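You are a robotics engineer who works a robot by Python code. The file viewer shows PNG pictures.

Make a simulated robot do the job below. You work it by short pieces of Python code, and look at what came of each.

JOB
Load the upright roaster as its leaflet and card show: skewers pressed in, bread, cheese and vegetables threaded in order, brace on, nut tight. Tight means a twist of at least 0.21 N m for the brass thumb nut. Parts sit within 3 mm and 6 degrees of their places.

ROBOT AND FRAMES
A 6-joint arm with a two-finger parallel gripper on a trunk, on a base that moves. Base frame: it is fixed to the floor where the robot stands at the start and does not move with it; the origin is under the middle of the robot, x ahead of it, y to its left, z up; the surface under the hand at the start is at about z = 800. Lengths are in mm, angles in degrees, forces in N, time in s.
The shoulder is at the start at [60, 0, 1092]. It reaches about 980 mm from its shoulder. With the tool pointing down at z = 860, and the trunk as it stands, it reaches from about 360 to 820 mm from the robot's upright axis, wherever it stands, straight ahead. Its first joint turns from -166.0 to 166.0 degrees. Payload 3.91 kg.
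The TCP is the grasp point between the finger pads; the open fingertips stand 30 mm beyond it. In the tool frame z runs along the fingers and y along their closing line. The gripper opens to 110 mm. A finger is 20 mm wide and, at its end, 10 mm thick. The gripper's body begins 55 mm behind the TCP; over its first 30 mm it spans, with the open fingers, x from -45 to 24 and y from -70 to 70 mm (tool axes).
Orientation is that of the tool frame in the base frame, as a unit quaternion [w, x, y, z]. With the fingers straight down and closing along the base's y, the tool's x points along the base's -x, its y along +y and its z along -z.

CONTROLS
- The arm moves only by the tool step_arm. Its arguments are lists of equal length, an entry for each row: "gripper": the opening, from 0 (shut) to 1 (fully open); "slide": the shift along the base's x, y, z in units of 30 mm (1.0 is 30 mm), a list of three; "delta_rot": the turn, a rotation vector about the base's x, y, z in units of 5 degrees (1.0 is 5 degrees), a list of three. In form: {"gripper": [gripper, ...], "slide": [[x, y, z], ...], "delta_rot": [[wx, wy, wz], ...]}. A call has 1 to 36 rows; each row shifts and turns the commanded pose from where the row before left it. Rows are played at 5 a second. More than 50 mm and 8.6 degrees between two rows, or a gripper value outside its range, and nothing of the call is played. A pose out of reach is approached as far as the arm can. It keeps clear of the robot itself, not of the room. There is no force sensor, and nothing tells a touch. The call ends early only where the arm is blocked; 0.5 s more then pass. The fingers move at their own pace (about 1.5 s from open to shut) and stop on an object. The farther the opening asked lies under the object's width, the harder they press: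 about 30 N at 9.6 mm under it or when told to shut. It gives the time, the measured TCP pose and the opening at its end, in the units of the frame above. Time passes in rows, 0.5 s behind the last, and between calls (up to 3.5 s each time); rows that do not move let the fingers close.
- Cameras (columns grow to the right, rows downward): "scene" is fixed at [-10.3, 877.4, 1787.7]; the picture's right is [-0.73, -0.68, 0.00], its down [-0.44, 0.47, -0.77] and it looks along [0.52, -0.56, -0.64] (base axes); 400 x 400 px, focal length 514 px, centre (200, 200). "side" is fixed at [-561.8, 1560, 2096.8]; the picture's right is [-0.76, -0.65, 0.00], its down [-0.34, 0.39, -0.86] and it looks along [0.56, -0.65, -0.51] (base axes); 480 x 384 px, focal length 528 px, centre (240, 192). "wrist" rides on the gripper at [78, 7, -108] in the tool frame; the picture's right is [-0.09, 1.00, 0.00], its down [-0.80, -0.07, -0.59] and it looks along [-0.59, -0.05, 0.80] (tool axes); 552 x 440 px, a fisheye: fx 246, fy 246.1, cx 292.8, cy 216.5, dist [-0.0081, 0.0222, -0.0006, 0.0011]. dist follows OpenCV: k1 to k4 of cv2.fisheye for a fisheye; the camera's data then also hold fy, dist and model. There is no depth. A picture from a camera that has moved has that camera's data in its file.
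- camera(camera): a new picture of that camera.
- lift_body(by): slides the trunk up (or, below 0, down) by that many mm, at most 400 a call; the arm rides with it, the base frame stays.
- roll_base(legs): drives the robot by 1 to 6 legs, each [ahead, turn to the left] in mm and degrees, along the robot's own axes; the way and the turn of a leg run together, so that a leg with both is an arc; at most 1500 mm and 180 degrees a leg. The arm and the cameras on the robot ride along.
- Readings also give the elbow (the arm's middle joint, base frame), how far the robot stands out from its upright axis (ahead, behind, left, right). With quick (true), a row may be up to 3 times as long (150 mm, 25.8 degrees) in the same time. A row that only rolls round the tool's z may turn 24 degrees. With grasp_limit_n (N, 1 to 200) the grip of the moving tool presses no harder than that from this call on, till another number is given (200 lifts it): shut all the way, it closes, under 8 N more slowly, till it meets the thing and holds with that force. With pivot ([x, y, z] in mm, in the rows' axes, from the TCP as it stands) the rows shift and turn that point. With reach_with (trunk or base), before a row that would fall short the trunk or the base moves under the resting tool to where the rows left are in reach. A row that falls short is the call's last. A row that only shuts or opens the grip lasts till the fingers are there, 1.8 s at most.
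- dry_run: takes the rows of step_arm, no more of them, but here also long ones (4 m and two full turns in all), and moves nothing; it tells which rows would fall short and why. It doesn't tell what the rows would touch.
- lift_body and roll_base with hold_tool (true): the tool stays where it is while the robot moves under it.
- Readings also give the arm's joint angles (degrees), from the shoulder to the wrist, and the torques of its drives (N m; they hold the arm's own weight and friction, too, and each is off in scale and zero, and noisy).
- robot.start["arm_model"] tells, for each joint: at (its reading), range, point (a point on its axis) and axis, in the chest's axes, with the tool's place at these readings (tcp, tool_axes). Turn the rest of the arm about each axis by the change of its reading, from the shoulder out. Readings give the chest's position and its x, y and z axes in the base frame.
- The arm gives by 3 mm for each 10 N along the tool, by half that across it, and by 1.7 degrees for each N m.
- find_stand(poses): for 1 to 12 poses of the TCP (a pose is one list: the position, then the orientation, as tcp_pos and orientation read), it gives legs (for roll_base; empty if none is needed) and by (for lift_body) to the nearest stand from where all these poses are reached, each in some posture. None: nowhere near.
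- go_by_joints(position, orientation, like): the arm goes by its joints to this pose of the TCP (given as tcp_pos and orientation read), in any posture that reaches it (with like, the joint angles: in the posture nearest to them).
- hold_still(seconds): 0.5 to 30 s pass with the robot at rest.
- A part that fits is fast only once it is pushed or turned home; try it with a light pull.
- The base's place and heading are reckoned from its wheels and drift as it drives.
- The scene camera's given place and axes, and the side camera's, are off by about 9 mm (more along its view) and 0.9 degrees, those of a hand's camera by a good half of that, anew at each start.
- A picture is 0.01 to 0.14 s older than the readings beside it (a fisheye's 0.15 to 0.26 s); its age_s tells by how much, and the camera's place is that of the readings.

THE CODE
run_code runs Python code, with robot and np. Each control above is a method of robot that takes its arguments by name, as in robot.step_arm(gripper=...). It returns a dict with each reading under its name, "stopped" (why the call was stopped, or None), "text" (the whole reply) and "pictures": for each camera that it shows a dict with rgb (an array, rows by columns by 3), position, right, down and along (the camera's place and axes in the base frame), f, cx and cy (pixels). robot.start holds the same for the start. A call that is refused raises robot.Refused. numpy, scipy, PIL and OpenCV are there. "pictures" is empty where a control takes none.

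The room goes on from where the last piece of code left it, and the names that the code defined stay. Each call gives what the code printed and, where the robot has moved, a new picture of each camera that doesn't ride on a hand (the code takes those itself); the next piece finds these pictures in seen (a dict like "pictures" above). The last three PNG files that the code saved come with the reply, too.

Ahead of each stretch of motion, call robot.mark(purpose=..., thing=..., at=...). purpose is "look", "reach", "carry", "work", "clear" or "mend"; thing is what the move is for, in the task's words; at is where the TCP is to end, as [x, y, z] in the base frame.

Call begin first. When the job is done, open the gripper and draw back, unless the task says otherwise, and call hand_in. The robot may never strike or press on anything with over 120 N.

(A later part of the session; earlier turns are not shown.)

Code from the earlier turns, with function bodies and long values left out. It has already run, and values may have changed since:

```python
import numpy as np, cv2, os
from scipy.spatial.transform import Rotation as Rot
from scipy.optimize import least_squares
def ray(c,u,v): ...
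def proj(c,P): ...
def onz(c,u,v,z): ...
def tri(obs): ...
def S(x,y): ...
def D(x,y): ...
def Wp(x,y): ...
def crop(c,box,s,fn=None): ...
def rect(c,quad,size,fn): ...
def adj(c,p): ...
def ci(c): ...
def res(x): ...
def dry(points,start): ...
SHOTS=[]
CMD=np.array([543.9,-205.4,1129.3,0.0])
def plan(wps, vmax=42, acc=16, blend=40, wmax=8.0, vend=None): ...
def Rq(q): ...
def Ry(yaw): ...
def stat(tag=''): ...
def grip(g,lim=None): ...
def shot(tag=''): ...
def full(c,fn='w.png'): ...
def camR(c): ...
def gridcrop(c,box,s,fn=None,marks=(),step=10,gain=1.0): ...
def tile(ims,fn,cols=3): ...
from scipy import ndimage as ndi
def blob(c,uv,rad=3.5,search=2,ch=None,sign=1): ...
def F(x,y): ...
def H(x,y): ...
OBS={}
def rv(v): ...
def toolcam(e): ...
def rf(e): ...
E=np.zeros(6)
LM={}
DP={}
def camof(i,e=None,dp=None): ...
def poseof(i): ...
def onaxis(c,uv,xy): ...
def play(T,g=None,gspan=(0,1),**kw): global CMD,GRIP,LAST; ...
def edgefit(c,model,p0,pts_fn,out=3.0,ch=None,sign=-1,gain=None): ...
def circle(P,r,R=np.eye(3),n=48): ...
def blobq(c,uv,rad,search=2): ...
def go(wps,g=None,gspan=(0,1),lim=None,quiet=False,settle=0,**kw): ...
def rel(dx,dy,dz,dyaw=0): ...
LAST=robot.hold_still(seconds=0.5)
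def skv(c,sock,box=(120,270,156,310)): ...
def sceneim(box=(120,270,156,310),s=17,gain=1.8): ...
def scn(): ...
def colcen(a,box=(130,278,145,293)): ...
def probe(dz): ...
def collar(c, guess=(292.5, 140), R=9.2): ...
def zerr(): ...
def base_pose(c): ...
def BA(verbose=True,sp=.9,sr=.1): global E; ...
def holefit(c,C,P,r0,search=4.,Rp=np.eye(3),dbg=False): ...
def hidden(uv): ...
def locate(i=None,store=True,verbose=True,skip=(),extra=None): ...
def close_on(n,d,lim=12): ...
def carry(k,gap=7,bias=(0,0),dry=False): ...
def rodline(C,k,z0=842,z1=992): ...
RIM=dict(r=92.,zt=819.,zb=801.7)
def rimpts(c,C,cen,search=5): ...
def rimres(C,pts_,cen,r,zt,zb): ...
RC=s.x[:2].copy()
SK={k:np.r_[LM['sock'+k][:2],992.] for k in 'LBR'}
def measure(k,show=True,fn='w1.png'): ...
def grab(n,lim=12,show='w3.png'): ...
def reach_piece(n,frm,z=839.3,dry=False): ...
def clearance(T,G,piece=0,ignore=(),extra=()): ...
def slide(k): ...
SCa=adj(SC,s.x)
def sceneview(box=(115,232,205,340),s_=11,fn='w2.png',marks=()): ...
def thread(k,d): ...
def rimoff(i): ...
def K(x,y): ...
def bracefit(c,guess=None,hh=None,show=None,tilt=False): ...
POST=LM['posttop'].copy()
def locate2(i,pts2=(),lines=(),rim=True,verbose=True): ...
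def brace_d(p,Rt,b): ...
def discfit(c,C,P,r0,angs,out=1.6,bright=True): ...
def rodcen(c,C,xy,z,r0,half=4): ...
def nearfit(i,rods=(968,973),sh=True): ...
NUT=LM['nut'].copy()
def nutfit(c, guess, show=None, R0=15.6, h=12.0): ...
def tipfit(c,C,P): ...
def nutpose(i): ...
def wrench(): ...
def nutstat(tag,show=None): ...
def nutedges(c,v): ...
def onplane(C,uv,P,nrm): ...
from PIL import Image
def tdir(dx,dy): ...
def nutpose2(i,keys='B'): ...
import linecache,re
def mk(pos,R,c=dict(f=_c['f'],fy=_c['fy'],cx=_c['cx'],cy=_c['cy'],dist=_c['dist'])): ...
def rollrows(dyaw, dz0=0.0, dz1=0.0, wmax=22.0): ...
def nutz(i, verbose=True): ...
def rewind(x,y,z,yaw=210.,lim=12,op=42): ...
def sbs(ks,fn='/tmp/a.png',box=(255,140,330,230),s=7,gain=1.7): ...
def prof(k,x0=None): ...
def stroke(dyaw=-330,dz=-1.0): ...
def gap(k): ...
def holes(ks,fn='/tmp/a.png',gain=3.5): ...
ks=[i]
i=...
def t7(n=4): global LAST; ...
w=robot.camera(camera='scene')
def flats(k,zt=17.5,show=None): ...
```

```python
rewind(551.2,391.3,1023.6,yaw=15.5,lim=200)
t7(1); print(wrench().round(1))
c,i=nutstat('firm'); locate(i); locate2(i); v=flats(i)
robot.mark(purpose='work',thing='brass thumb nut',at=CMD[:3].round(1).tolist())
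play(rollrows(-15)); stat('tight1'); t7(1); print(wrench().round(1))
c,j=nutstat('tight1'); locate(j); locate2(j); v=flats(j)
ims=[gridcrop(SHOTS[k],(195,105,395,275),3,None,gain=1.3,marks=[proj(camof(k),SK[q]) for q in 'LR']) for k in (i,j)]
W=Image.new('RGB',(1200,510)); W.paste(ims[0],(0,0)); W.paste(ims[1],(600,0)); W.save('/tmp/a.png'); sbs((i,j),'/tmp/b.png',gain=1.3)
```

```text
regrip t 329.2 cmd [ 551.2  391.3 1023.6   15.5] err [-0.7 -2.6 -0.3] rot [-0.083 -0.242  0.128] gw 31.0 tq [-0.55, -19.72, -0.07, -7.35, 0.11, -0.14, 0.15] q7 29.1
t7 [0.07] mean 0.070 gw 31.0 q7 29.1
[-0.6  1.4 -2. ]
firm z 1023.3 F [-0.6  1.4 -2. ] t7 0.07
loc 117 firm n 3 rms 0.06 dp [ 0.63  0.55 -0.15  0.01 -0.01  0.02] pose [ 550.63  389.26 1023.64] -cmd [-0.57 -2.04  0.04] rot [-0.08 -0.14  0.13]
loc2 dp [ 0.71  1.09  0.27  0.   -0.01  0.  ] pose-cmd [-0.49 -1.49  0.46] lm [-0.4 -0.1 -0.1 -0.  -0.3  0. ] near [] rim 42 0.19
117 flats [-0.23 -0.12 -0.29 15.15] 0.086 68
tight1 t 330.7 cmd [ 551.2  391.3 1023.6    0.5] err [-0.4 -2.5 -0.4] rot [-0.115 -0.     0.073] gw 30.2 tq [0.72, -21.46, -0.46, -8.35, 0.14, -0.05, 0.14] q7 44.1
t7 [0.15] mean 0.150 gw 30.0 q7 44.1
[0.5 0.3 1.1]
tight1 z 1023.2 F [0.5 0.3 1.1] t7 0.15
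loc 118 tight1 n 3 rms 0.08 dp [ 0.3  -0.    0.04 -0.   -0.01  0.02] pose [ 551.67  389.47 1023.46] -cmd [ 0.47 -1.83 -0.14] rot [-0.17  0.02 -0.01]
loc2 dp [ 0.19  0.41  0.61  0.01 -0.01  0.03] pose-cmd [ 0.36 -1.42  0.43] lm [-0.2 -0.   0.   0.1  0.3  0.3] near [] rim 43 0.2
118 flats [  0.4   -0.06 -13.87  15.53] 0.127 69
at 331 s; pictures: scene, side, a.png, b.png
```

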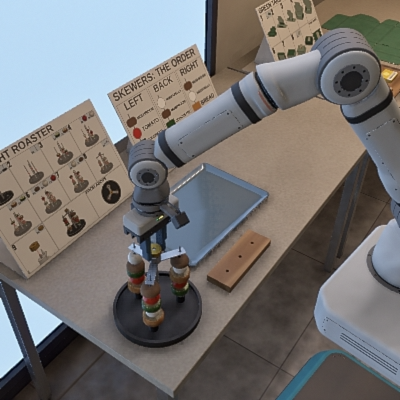

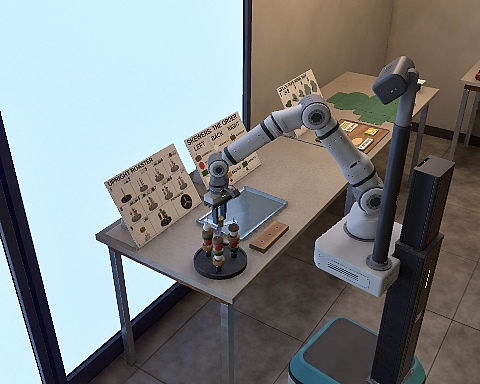

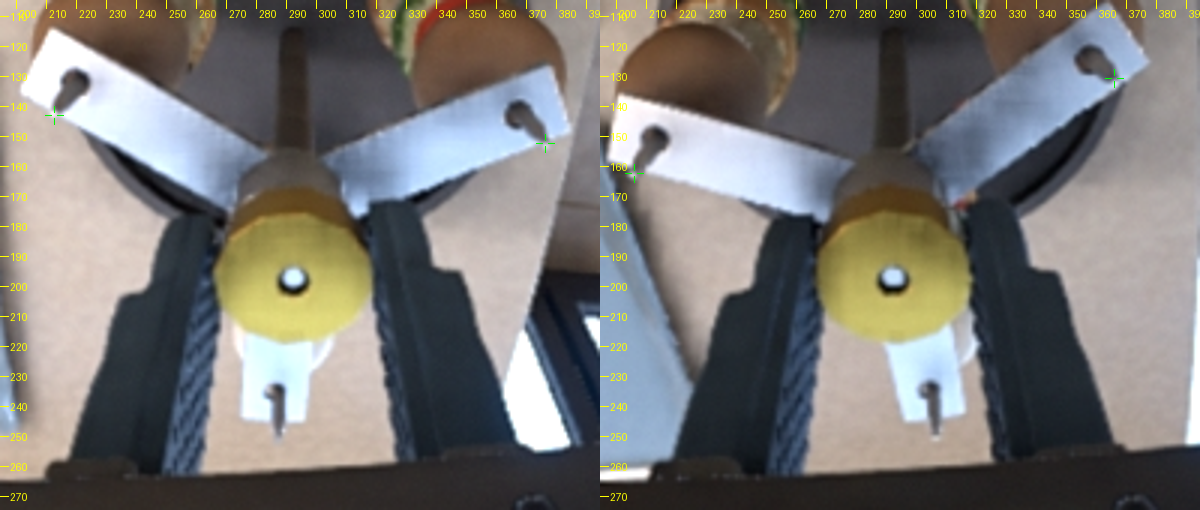

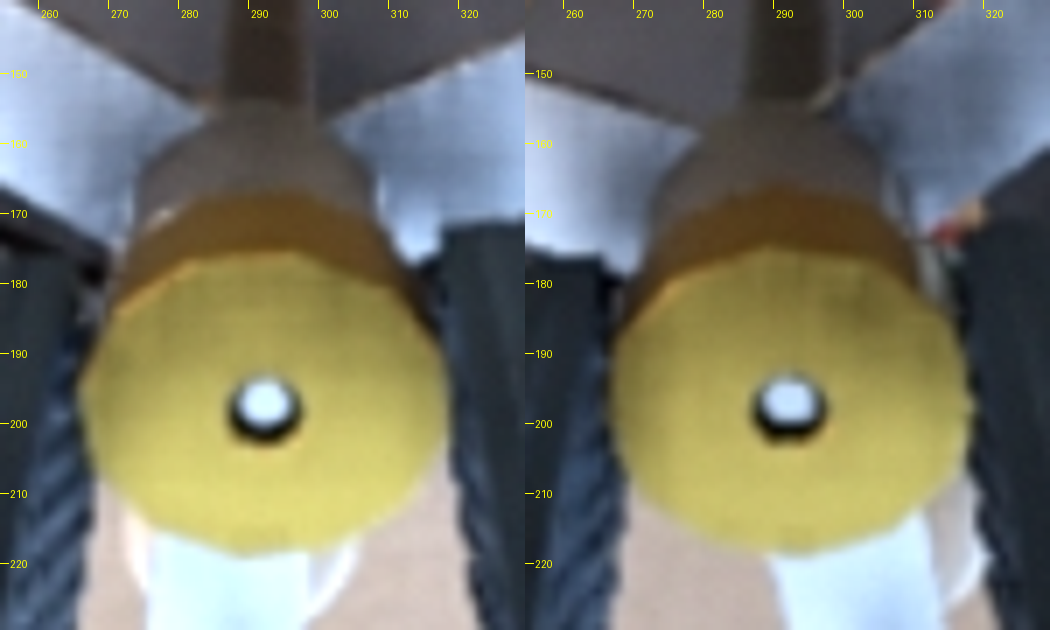

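```python
sceneview(box=(135,235,175,275),s_=24,fn='/tmp/a.png',marks=[proj(SCa,POST)])
# the nut on the table, from the wrist and from the scene camera at the start
c0=dict(SCa); c0['rgb']=robot.start['pictures']['scene']['rgb']
uv=proj(SCa,np.array(NUT)); print(uv)
A=gridcrop(c0,(uv[0]-14,uv[1]-12,uv[0]+14,uv[1]+16),20,None,gain=1.3)
B=gridcrop(SHOTS[100],(258,152,328,222),8,None,gain=1.5)
W=Image.new('RGB',(1120,560)); W.paste(A,(0,0)); W.paste(B,(560,0)); W.save('/tmp/b.png')
gridcrop(SHOTS[109],(20,130,180,300),6,'/tmp/c.png',gain=1.6)
```

```text
[274.31  223.397]
at 331 s; pictures: a.png, b.png, c.png
```

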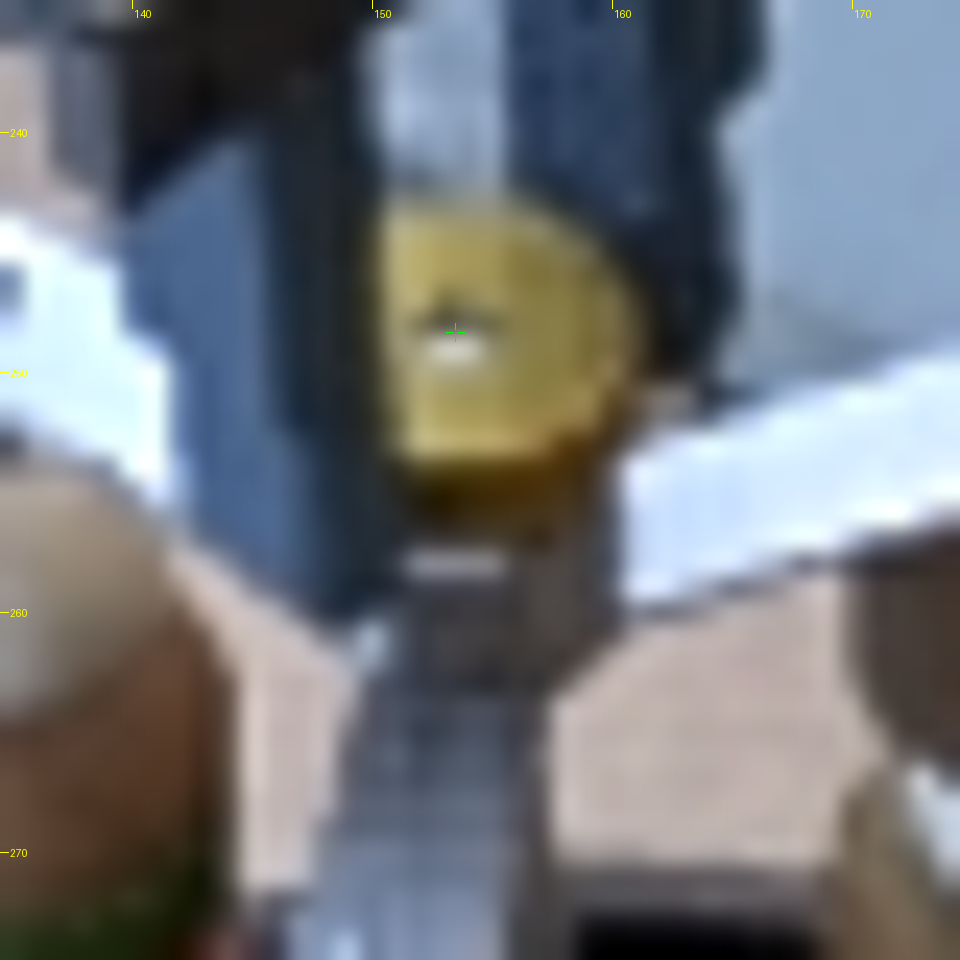

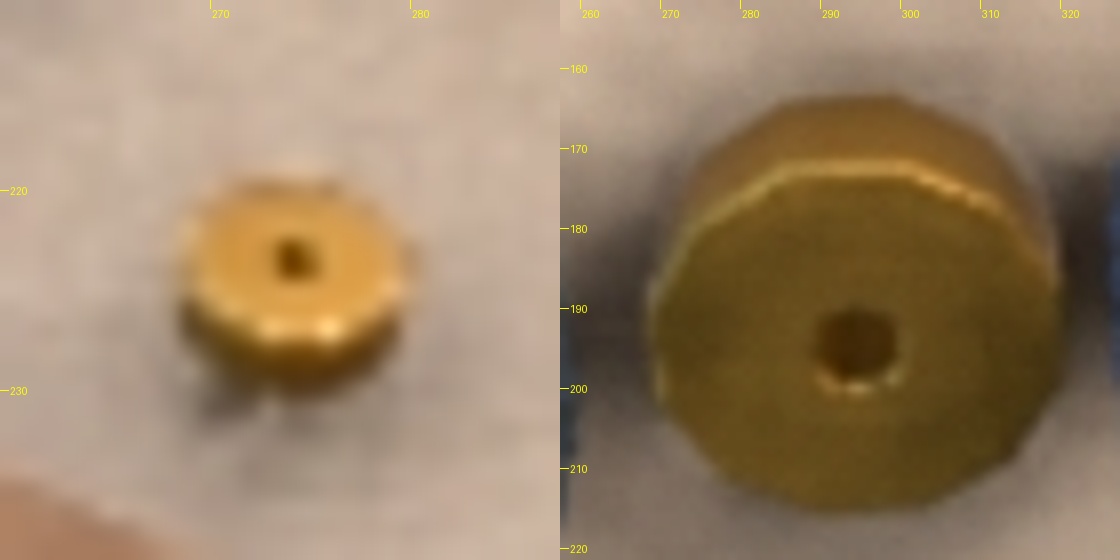

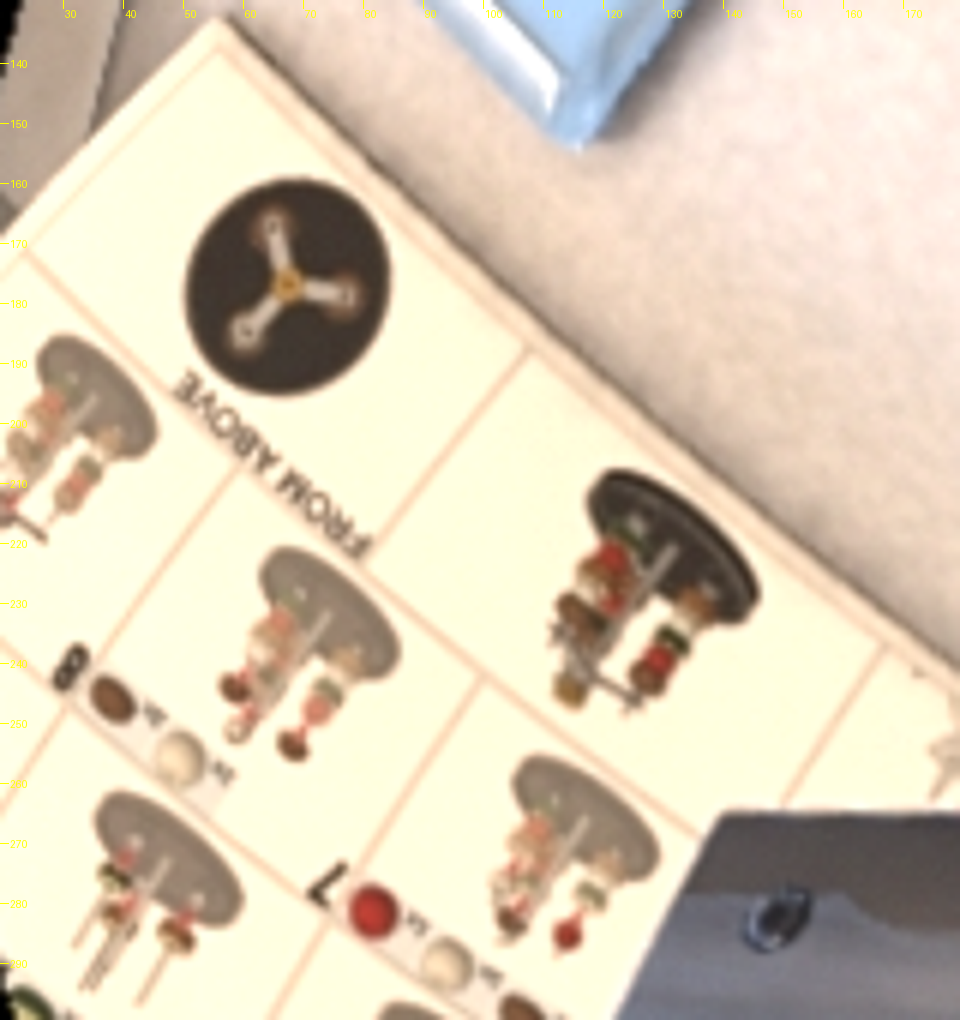

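```python
robot.mark(purpose='work',thing='brass thumb nut',at=CMD[:3].round(1).tolist())
ks=[]
for a in (-4,-8):
    play(rel(0,0,0,a)[None,:]); stat('step'); print('  F',wrench().round(1))
    c,j=nutstat('tight'); locate(j,verbose=False); locate2(j,verbose=False); v=flats(j); ks.append(j)
    print('  nut angle (cw, mod 30) %.1f'%((v[2]-CMD[3]+15.5+15)%30-15))
sbs(ks,'/tmp/b.png',gain=1.3)
print(LAST['text'])
```

```text
step t 331.7 cmd [ 551.2  391.3 1023.6   -3.5] err [-0.5 -2.5 -0.2] rot [-0.343  0.01  -0.051] gw 29.2 tq [-0.77, -21.27, 0.05, -8.88, 0.39, -0.23, 0.05] q7 48.3
  F [-0.6  2.4  1.3]
tight z 1023.4 F [-0.6  2.4  1.3] t7 0.05
no landmarks
119 flats [ 0.31 -0.12 13.42 15.43] 0.081 71
  nut angle (cw, mod 30) 2.4
step t 332.2 cmd [ 551.2  391.3 1023.6  -11.5] err [-0.3 -2.4 -0.2] rot [-0.342  0.034  0.945] gw 29.3 tq [-0.98, -22.16, -0.28, -9.18, 0.73, -0.63, 0.47] q7 55.4
  F [-0.5  4.4  1.4]
tight z 1023.4 F [-0.5  4.4  1.4] t7 0.47
no landmarks
120 flats [-0.04 -0.17  9.14 15.2 ] 0.071 70
  nut angle (cw, mod 30) 6.1
time_s: 332.2
tcp_pos: [550.9, 388.9, 1023.4]
orientation: [0.0, 0.092, 0.996, -0.003]
grip_width: 29.3
joint angles: [-44.6, 30.6, 0.0, 95.8, -0.2, 53.9, 55.4]
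joint torques: [-0.98, -22.16, -0.28, -9.18, 0.73, -0.63, 0.47]
elbow: [324.0, 165.7, 1421.0]
joints allow a turn about the tool's z of: [110.0, -220.0]
trunk travel left (down, up): [-517.0, 93.0]
robot x, y, heading: [95.5, -2.3, 0.0]
stands out: [515.0, 260.0, 449.0, 263.0]
chest position: [95.8, 0.0, 1092.0]
chest axes: [[1.0, 0.0007, -0.0002], [-0.0007, 1.0, 0.0003], [0.0002, -0.0003, 1.0]]
at 332 s; pictures: scene, side, b.png
```

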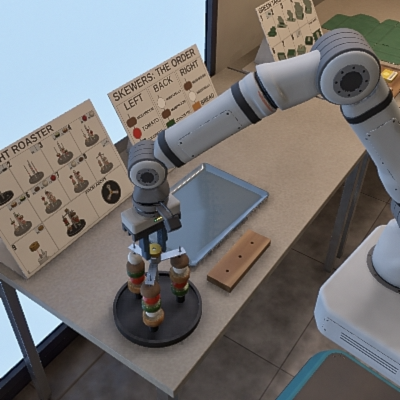

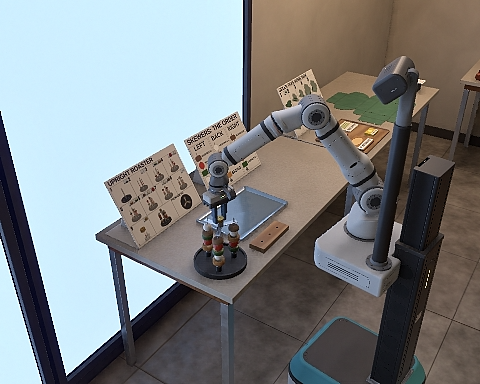

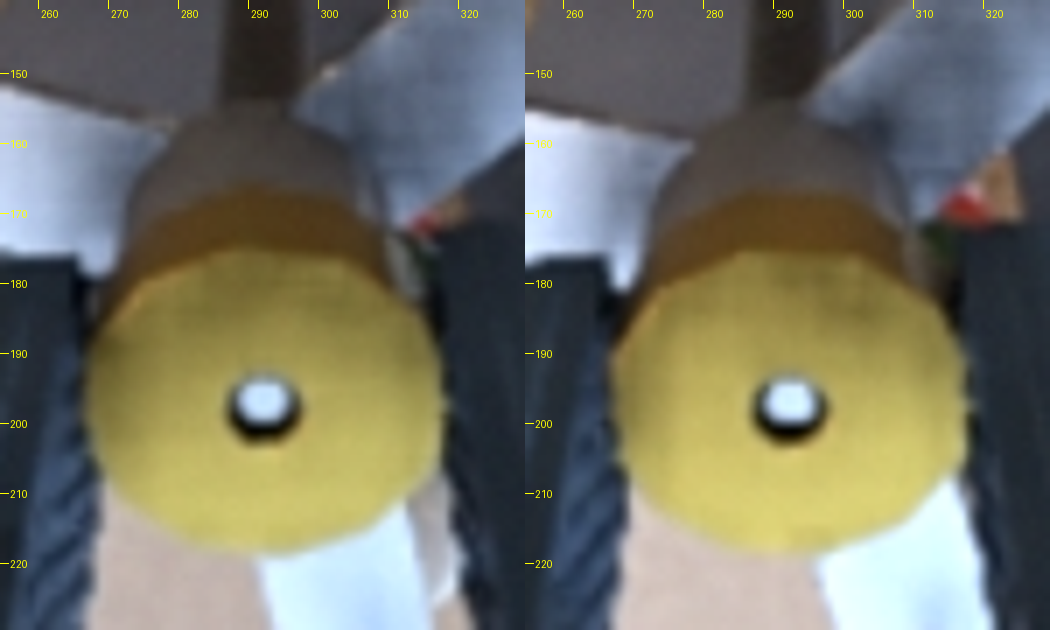

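```python
print(RIM,RC); print({k:np.round(v,1) for k,v in LM.items()})
print([k for k in OBS if 'nut' in k[1]])
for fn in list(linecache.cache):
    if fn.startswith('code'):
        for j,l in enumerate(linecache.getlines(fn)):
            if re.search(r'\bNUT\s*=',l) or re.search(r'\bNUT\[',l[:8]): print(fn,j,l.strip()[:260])
c0=dict(SCa); c0['rgb']=robot.start['pictures']['scene']['rgb']
gridcrop(c0,(0,200,100,285),11,'/tmp/a.png',gain=1.3)
# wrist pictures that see the leaflet's last row
A=np.array(onz(SCa,35,246,850.)); print(A)
best=[]
for k in range(len(SHOTS)):
    C=camof(k); uv=proj(C,A); d=np.linalg.norm(A-C['position'])
    if 20<uv[0]<540 and 10<uv[1]<270 and (A-C['position'])@C['along']>0: best.append((round(d),k,uv.round()))
print(sorted(best,key=lambda b:b[0])[:12])
```

```text
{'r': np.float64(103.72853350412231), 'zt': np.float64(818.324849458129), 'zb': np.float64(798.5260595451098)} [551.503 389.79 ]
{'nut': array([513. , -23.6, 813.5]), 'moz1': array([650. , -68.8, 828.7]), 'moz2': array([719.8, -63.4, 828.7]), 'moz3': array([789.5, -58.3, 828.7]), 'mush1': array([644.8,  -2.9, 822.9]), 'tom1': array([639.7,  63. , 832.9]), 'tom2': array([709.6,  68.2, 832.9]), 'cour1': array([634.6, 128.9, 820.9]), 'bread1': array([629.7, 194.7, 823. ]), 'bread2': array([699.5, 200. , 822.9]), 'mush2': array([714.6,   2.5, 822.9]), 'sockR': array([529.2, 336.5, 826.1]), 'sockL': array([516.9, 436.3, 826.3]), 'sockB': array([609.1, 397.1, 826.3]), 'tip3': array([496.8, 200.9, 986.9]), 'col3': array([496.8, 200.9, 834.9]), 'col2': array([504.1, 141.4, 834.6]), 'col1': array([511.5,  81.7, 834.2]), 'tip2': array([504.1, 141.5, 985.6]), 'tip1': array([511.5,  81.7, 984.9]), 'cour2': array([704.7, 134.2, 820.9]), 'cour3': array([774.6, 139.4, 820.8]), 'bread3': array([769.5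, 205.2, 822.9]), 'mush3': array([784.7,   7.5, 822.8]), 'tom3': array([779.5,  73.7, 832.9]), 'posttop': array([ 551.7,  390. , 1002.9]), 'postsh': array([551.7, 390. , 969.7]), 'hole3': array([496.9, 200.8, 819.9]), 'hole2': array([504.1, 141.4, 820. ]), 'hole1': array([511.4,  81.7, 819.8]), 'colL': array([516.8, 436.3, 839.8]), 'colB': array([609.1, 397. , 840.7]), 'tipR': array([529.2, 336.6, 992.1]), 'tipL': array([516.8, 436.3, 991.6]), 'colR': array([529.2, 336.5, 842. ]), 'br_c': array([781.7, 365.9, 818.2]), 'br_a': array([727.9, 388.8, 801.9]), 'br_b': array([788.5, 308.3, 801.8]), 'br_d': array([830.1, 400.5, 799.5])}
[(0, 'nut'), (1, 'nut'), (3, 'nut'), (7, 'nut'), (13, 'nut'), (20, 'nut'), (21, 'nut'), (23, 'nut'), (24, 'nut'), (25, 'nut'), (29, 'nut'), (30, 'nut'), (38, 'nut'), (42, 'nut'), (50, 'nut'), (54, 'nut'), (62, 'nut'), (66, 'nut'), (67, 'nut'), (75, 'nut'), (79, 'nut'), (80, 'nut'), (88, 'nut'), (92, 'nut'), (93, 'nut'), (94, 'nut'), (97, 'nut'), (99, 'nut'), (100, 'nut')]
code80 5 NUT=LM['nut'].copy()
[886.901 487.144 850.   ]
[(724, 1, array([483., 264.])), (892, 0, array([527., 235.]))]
at 332 s; pictures: a.png
```

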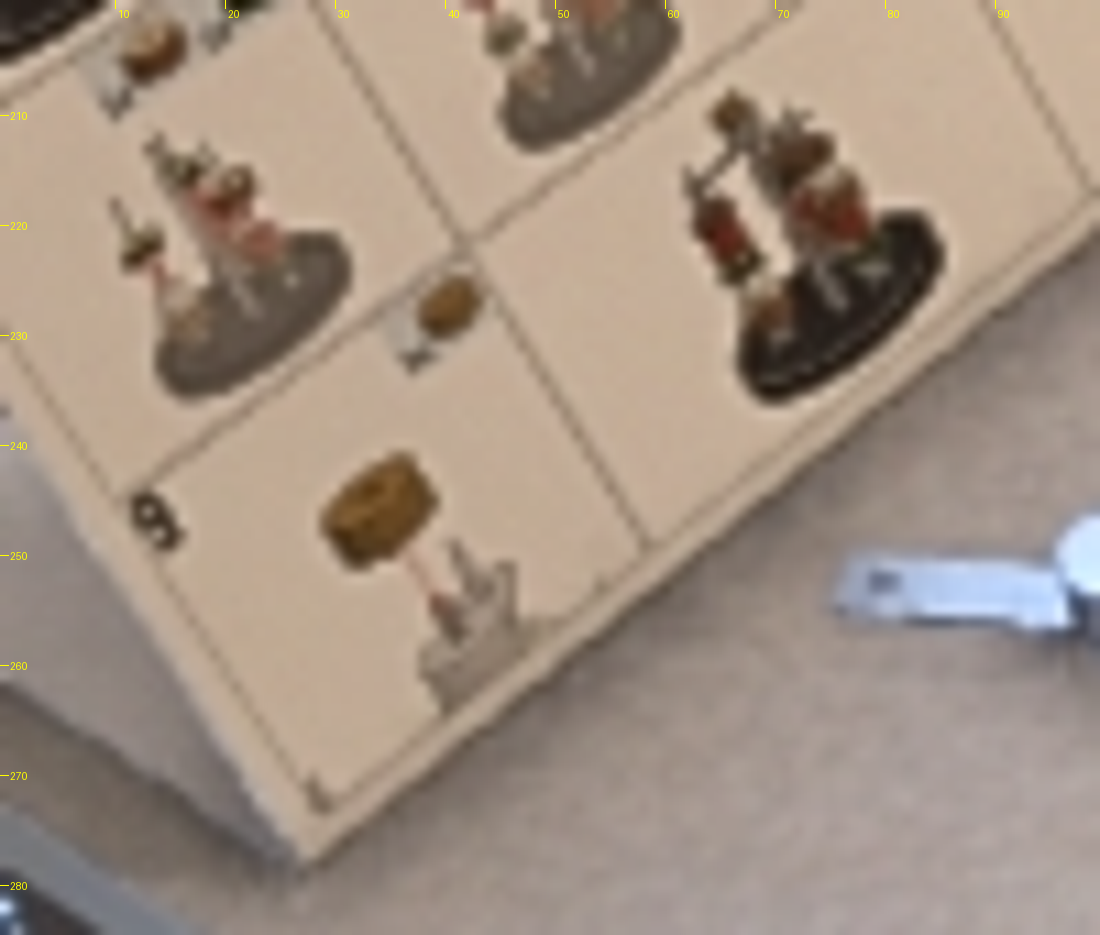

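```python
m=t7(2); stat(); print(wrench().round(1))
c,j=nutstat('tight held'); DP[j]=np.zeros(6); locate2(j); v=flats(j); print('  nut angle (cw, mod 30) %.1f'%((v[2]-CMD[3]+15.5+15)%30-15))
sceneview(fn='/tmp/c.png',marks=[proj(SCa,SK[k]) for k in 'LBR']+[proj(SCa,POST)])
gridcrop(c,(185,85,395,275),5,'/tmp/a.png',gain=1.3,marks=[proj(camof(j),SK[q]) for q in 'LRB'])
```

```text
t7 [0.42, 0.31] mean 0.365 gw 29.1 q7 55.9
 t 333.2 cmd [ 551.2  391.3 1023.6  -11.5] err [-0.3 -2.5 -0.2] rot [-0.342  0.034  0.364] gw 29.1 tq [-1.03, -21.82, 0.26, -9.77, 0.55, -0.58, 0.31] q7 55.9
[-0.  4.  2.]
tight held z 1023.4 F [-0.  4.  2.] t7 0.31
loc2 dp [ 0.07  0.88 -0.09  0.02 -0.01  0.  ] pose-cmd [ 0.3  -1.21  0.33] lm [] near [] rim 52 0.16
121 flats [ 0.   -0.22  8.94 15.1 ] 0.079 70
  nut angle (cw, mod 30) 5.9
at 333 s; pictures: scene, side, c.png, a.png
```

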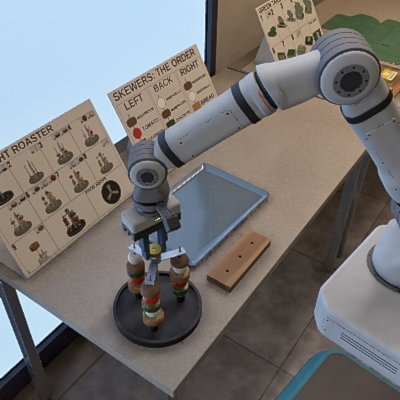

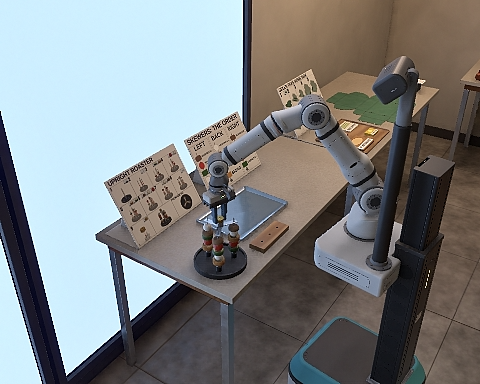

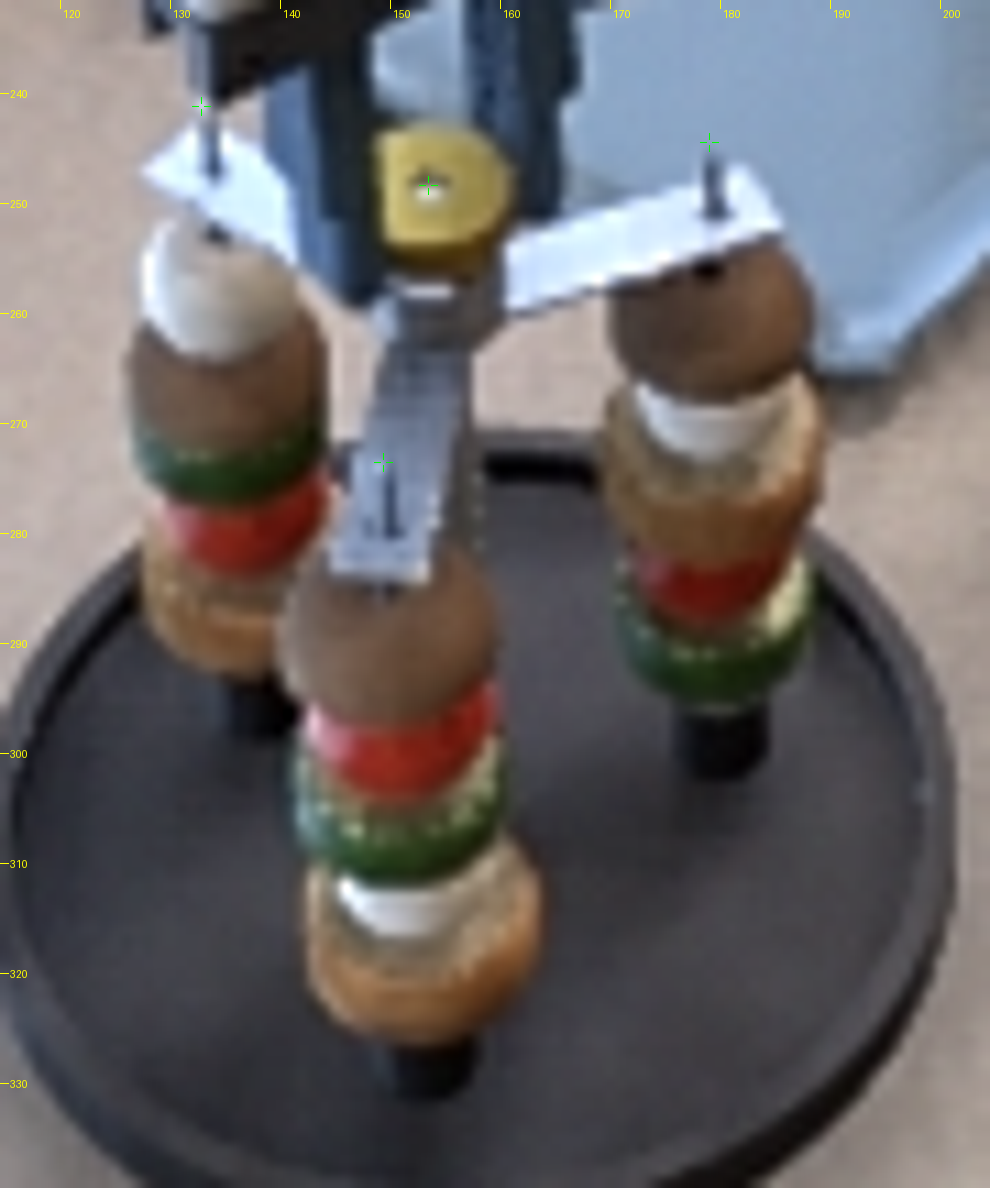

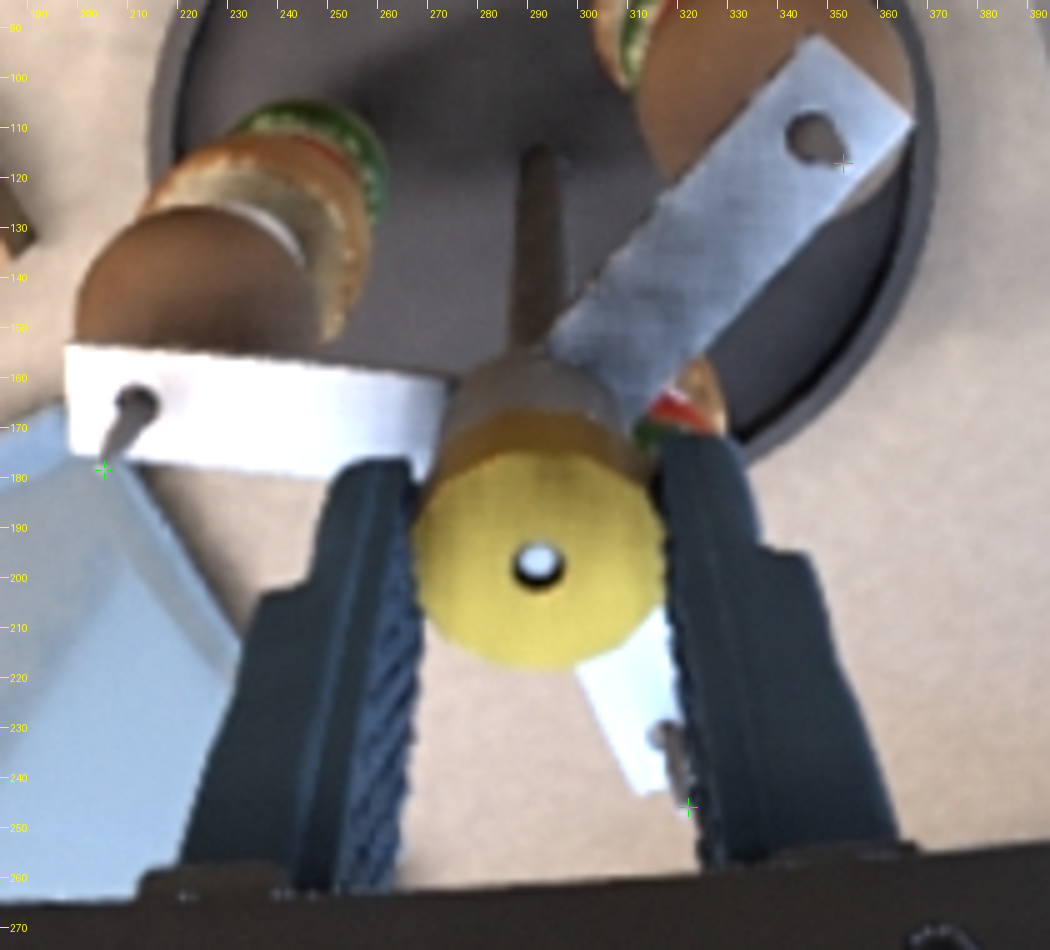

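```python
robot.mark(purpose='work',thing='brass thumb nut',at=CMD[:3].round(1).tolist())
play(np.vstack([rel(0,0,0,-2),rel(0,0,0,-4)])); stat('last'); m=t7(2); stat()
c,j=nutstat('tight held2'); DP[j]=np.zeros(6); locate2(j); v=flats(j)
e=Rot.from_matrix(Rq(LAST['orientation'])@Ry(CMD[3]).T).as_rotvec(degrees=True)[2]
print('  nut angle (cw, mod 30) %.1f'%((v[2]-CMD[3]-e+15.5+15)%30-15))
gridcrop(c,(185,85,395,275),5,'/tmp/a.png',gain=1.3,marks=[proj(camof(j),SK[q]) for q in 'LRB'])
```

```text
last t 333.8 cmd [ 551.2  391.3 1023.6  -15.5] err [-0.2 -2.5 -0.2] rot [-0.227  0.031  0.795] gw 29.1 tq [1.37, -22.09, -0.13, -9.48, 0.48, -0.87, 0.48] q7 59.3
t7 [0.35, 0.26] mean 0.305 gw 29.1 q7 59.9
 t 334.8 cmd [ 551.2  391.3 1023.6  -15.5] err [-0.2 -2.5 -0.2] rot [-0.227  0.031  0.326] gw 29.1 tq [0.18, -22.29, -0.34, -9.37, 0.2, -0.92, 0.26] q7 59.9
tight held2 z 1023.4 F [2.2 3.4 1. ] t7 0.26
loc2 dp [ 0.85  1.25  0.48  0.03 -0.02  0.  ] pose-cmd [ 0.54 -1.09  0.07] lm [] near [] rim 53 0.2
122 flats [ 0.12 -0.17  8.3  15.1 ] 0.089 69
  nut angle (cw, mod 30) 9.0
at 335 s; pictures: scene, side, a.png
```

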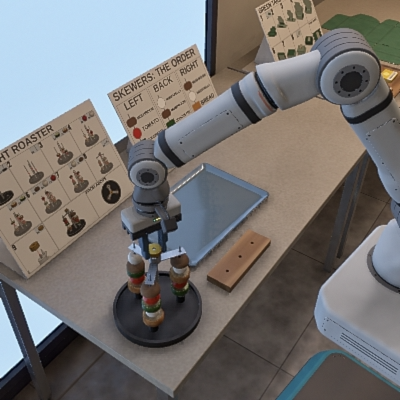

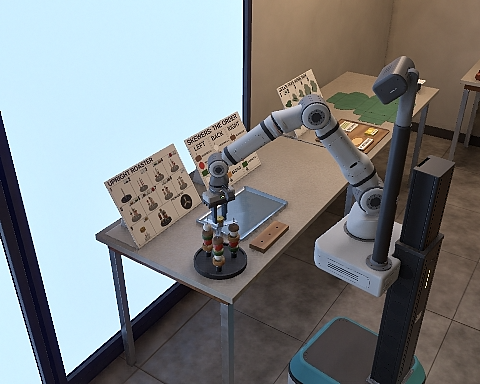

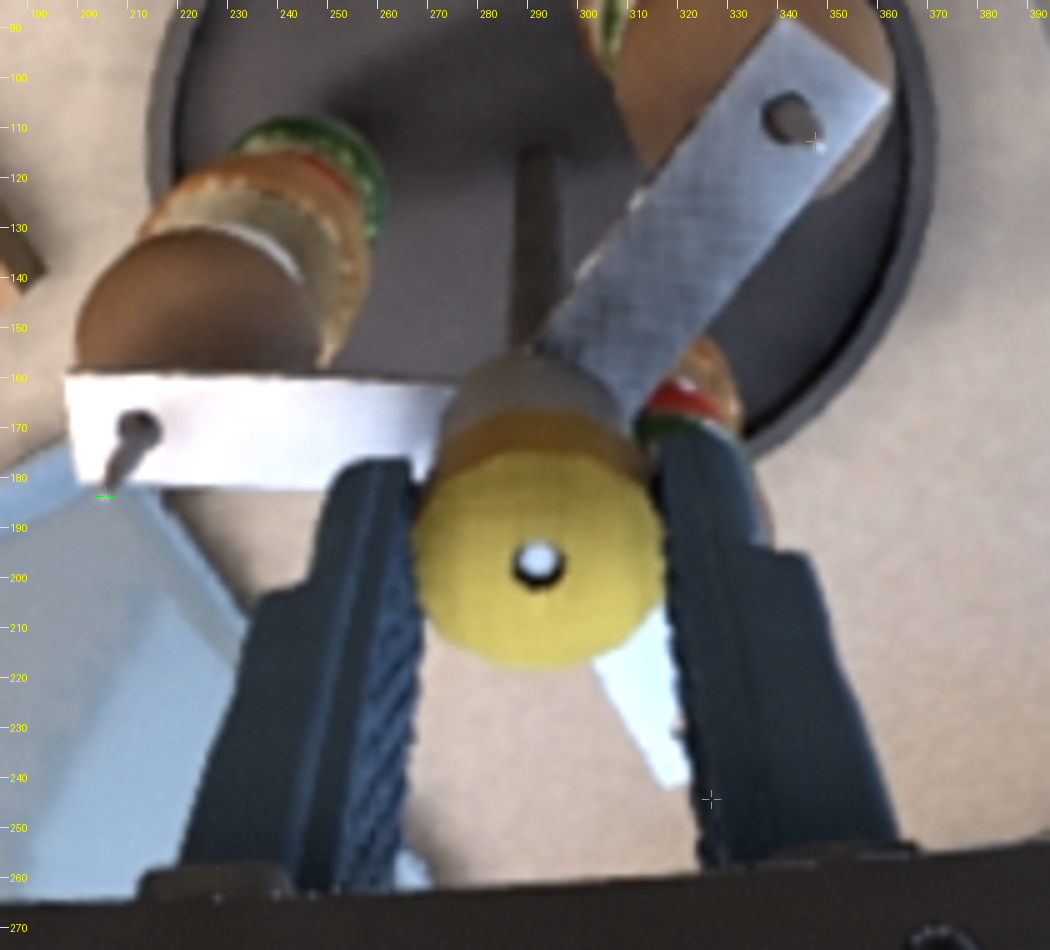

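```python
robot.mark(purpose='clear',thing='brass thumb nut',at=[480,360,1110])
c0=CMD.copy()
T=plan([rel(0,0,55),[480,360,1110,CMD[3]]],vmax=32,acc=10,blend=30)
T=np.vstack([c0,T,T[-1:]]); G=[46]+list(np.minimum(46+12*np.arange(len(T)-1),110))
G=[46 if t[2]<1045 else 110 for t in T]
play(T,G); stat('clear')
c=shot('final'); j=len(SHOTS)-1; locate(j); locate2(j)
uv=proj(camof(j),POST); print(uv)
Image.fromarray(c['rgb']).resize((1104,880),Image.LANCZOS).save('/tmp/b.png')
gridcrop(c,(uv[0]-80,uv[1]-135,uv[0]+80,uv[1]+35),6,'/tmp/a.png',gain=1.3,marks=[proj(camof(j),SK[q]) for q in 'LRB'])
sceneview(fn='/tmp/c.png',marks=[proj(SCa,SK[k]) for k in 'LBR']+[proj(SCa,POST)])
```

```text
clear t 337.0 cmd [ 480.   360.  1110.   -15.5] err [-1.4 -2.7 -0.7] rot [-0.227  0.031  0.212] gw 109.9 tq [0.5, -15.32, -0.2, -7.7, 0.12, 0.1, 0.08] q7 63.3
loc 123 final n 3 rms 0.12 dp [ 1.64  1.27 -0.55  0.06 -0.05  0.04] pose [ 480.65  359.69 1108.97] -cmd [ 0.65 -0.31 -1.03] rot [-0.2   0.    0.24]
loc2 dp [ 1.83  1.44 -0.35  0.05 -0.04  0.01] pose-cmd [ 0.83 -0.14 -0.82] lm [-0.1 -0.   0.4  0.2  0.2 -0.3] near [] rim 49 0.22
[344.216 198.882]
at 337 s; pictures: scene, side, b.png, a.png, c.png
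```

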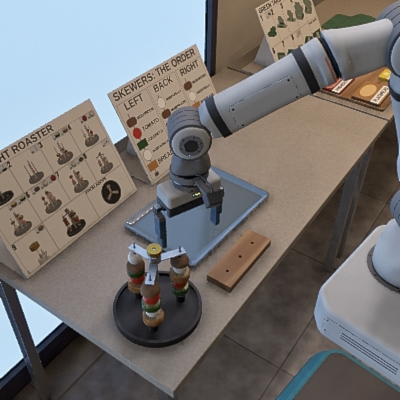

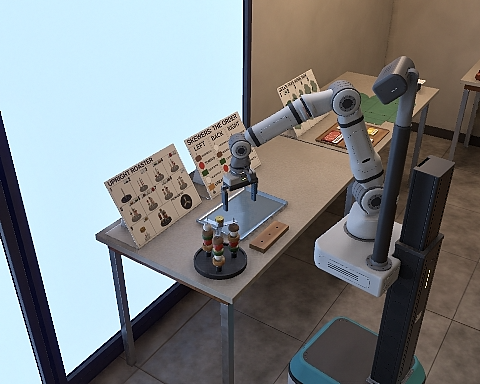

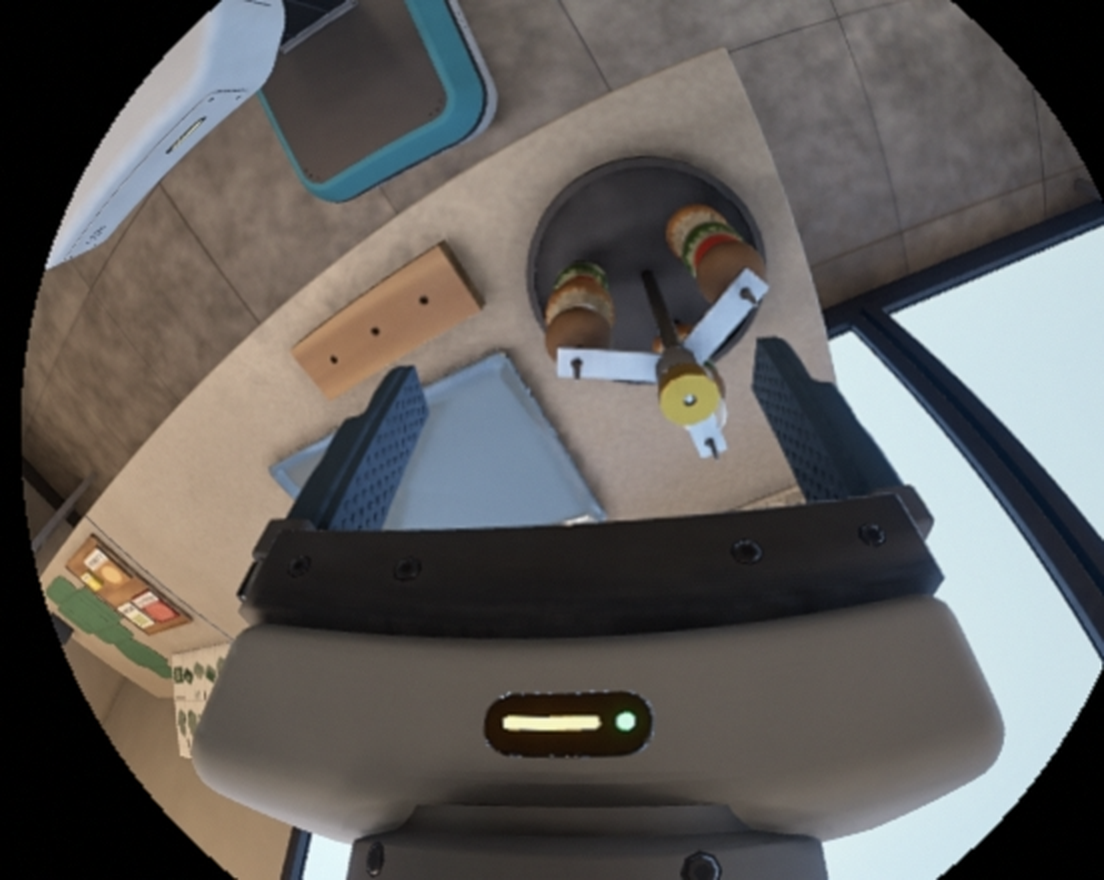

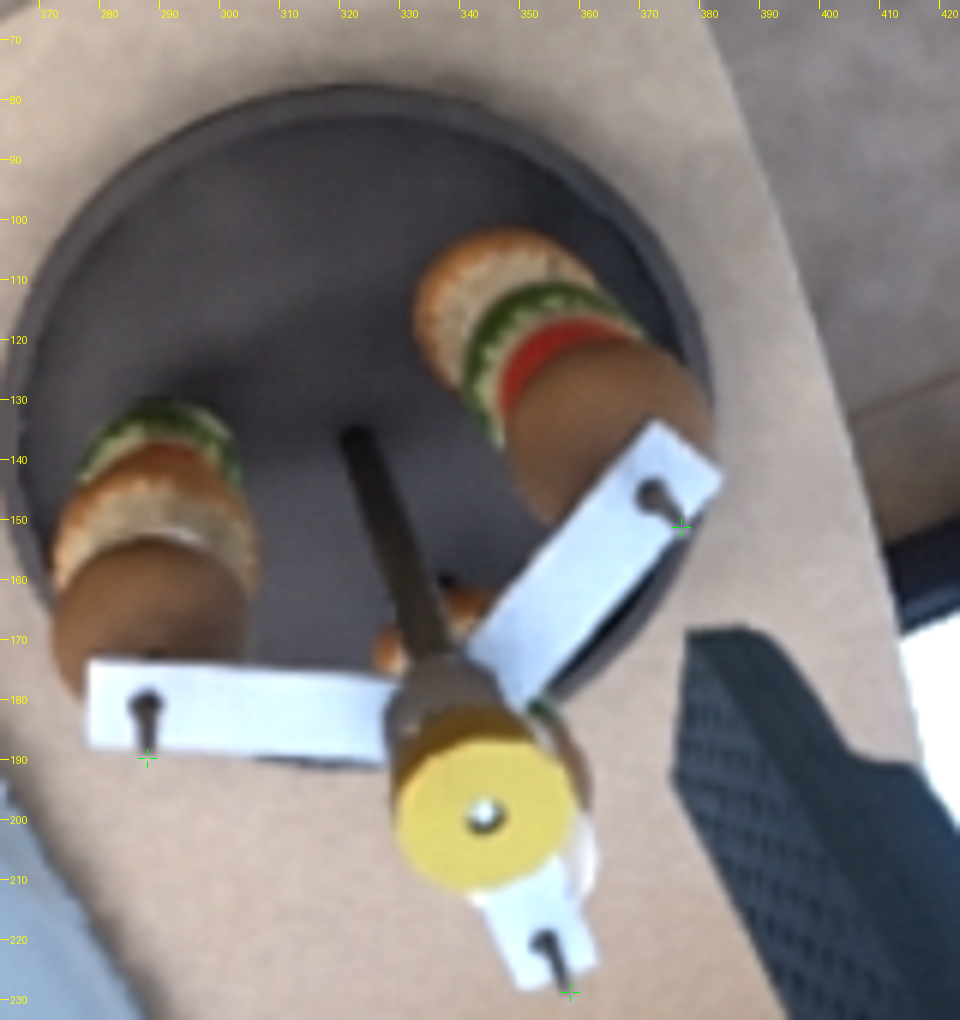

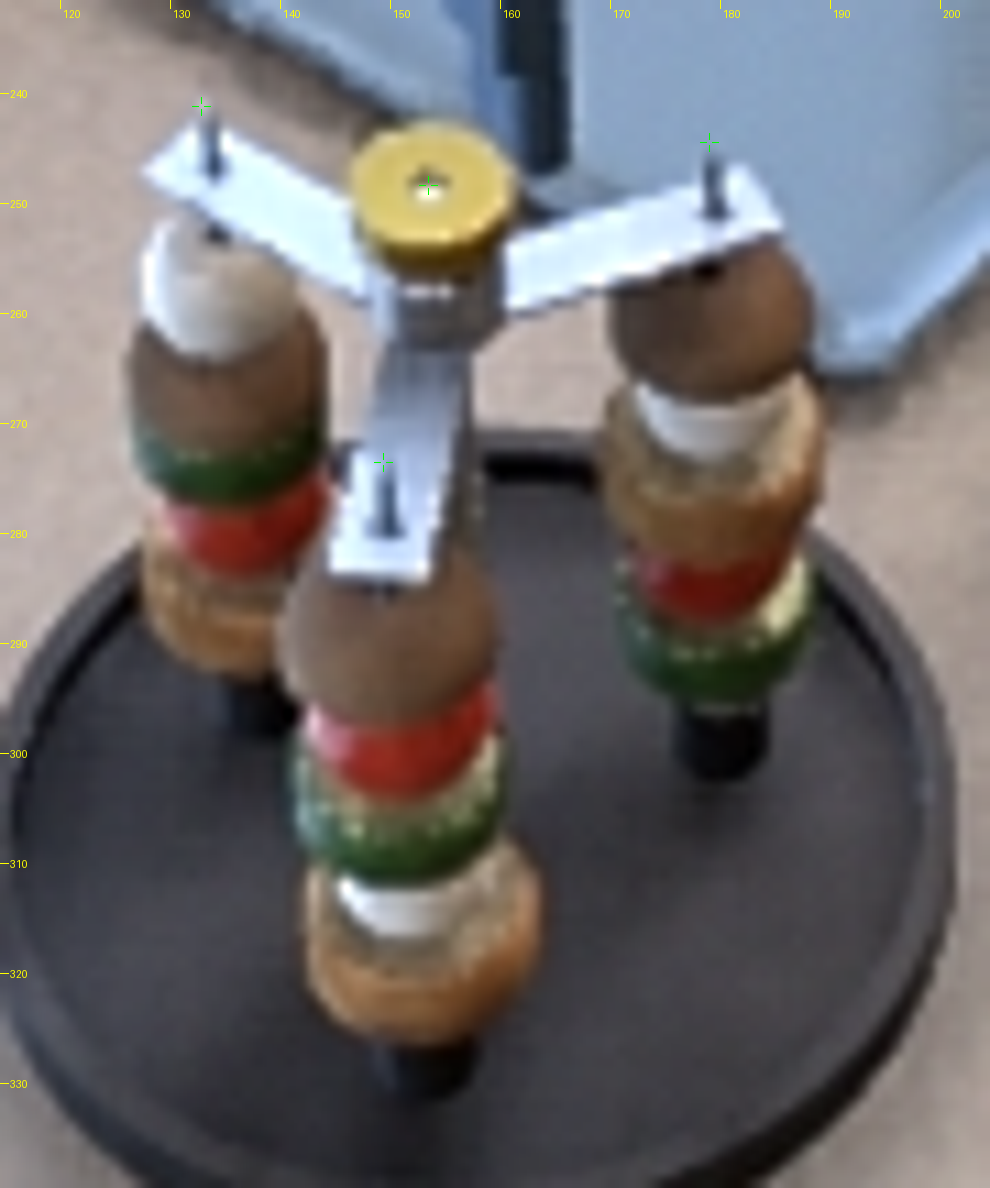

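```python
c0=dict(SCa); c0['rgb']=robot.start['pictures']['scene']['rgb']
gridcrop(c0,(105,40,225,190),7,'/tmp/a.png',gain=1.3)
s=robot.camera(camera='side')['pictures']['side']
gridcrop(s,(188,205,255,285),13,'/tmp/b.png',gain=1.4)
n=robot.camera(camera='scene')['pictures']['scene']['rgb']
Image.fromarray(np.hstack([c0['rgb'],n])).resize((1400,700),Image.LANCZOS).save('/tmp/c.png')
```

```text
at 337 s; pictures: a.png, b.png, c.png
```

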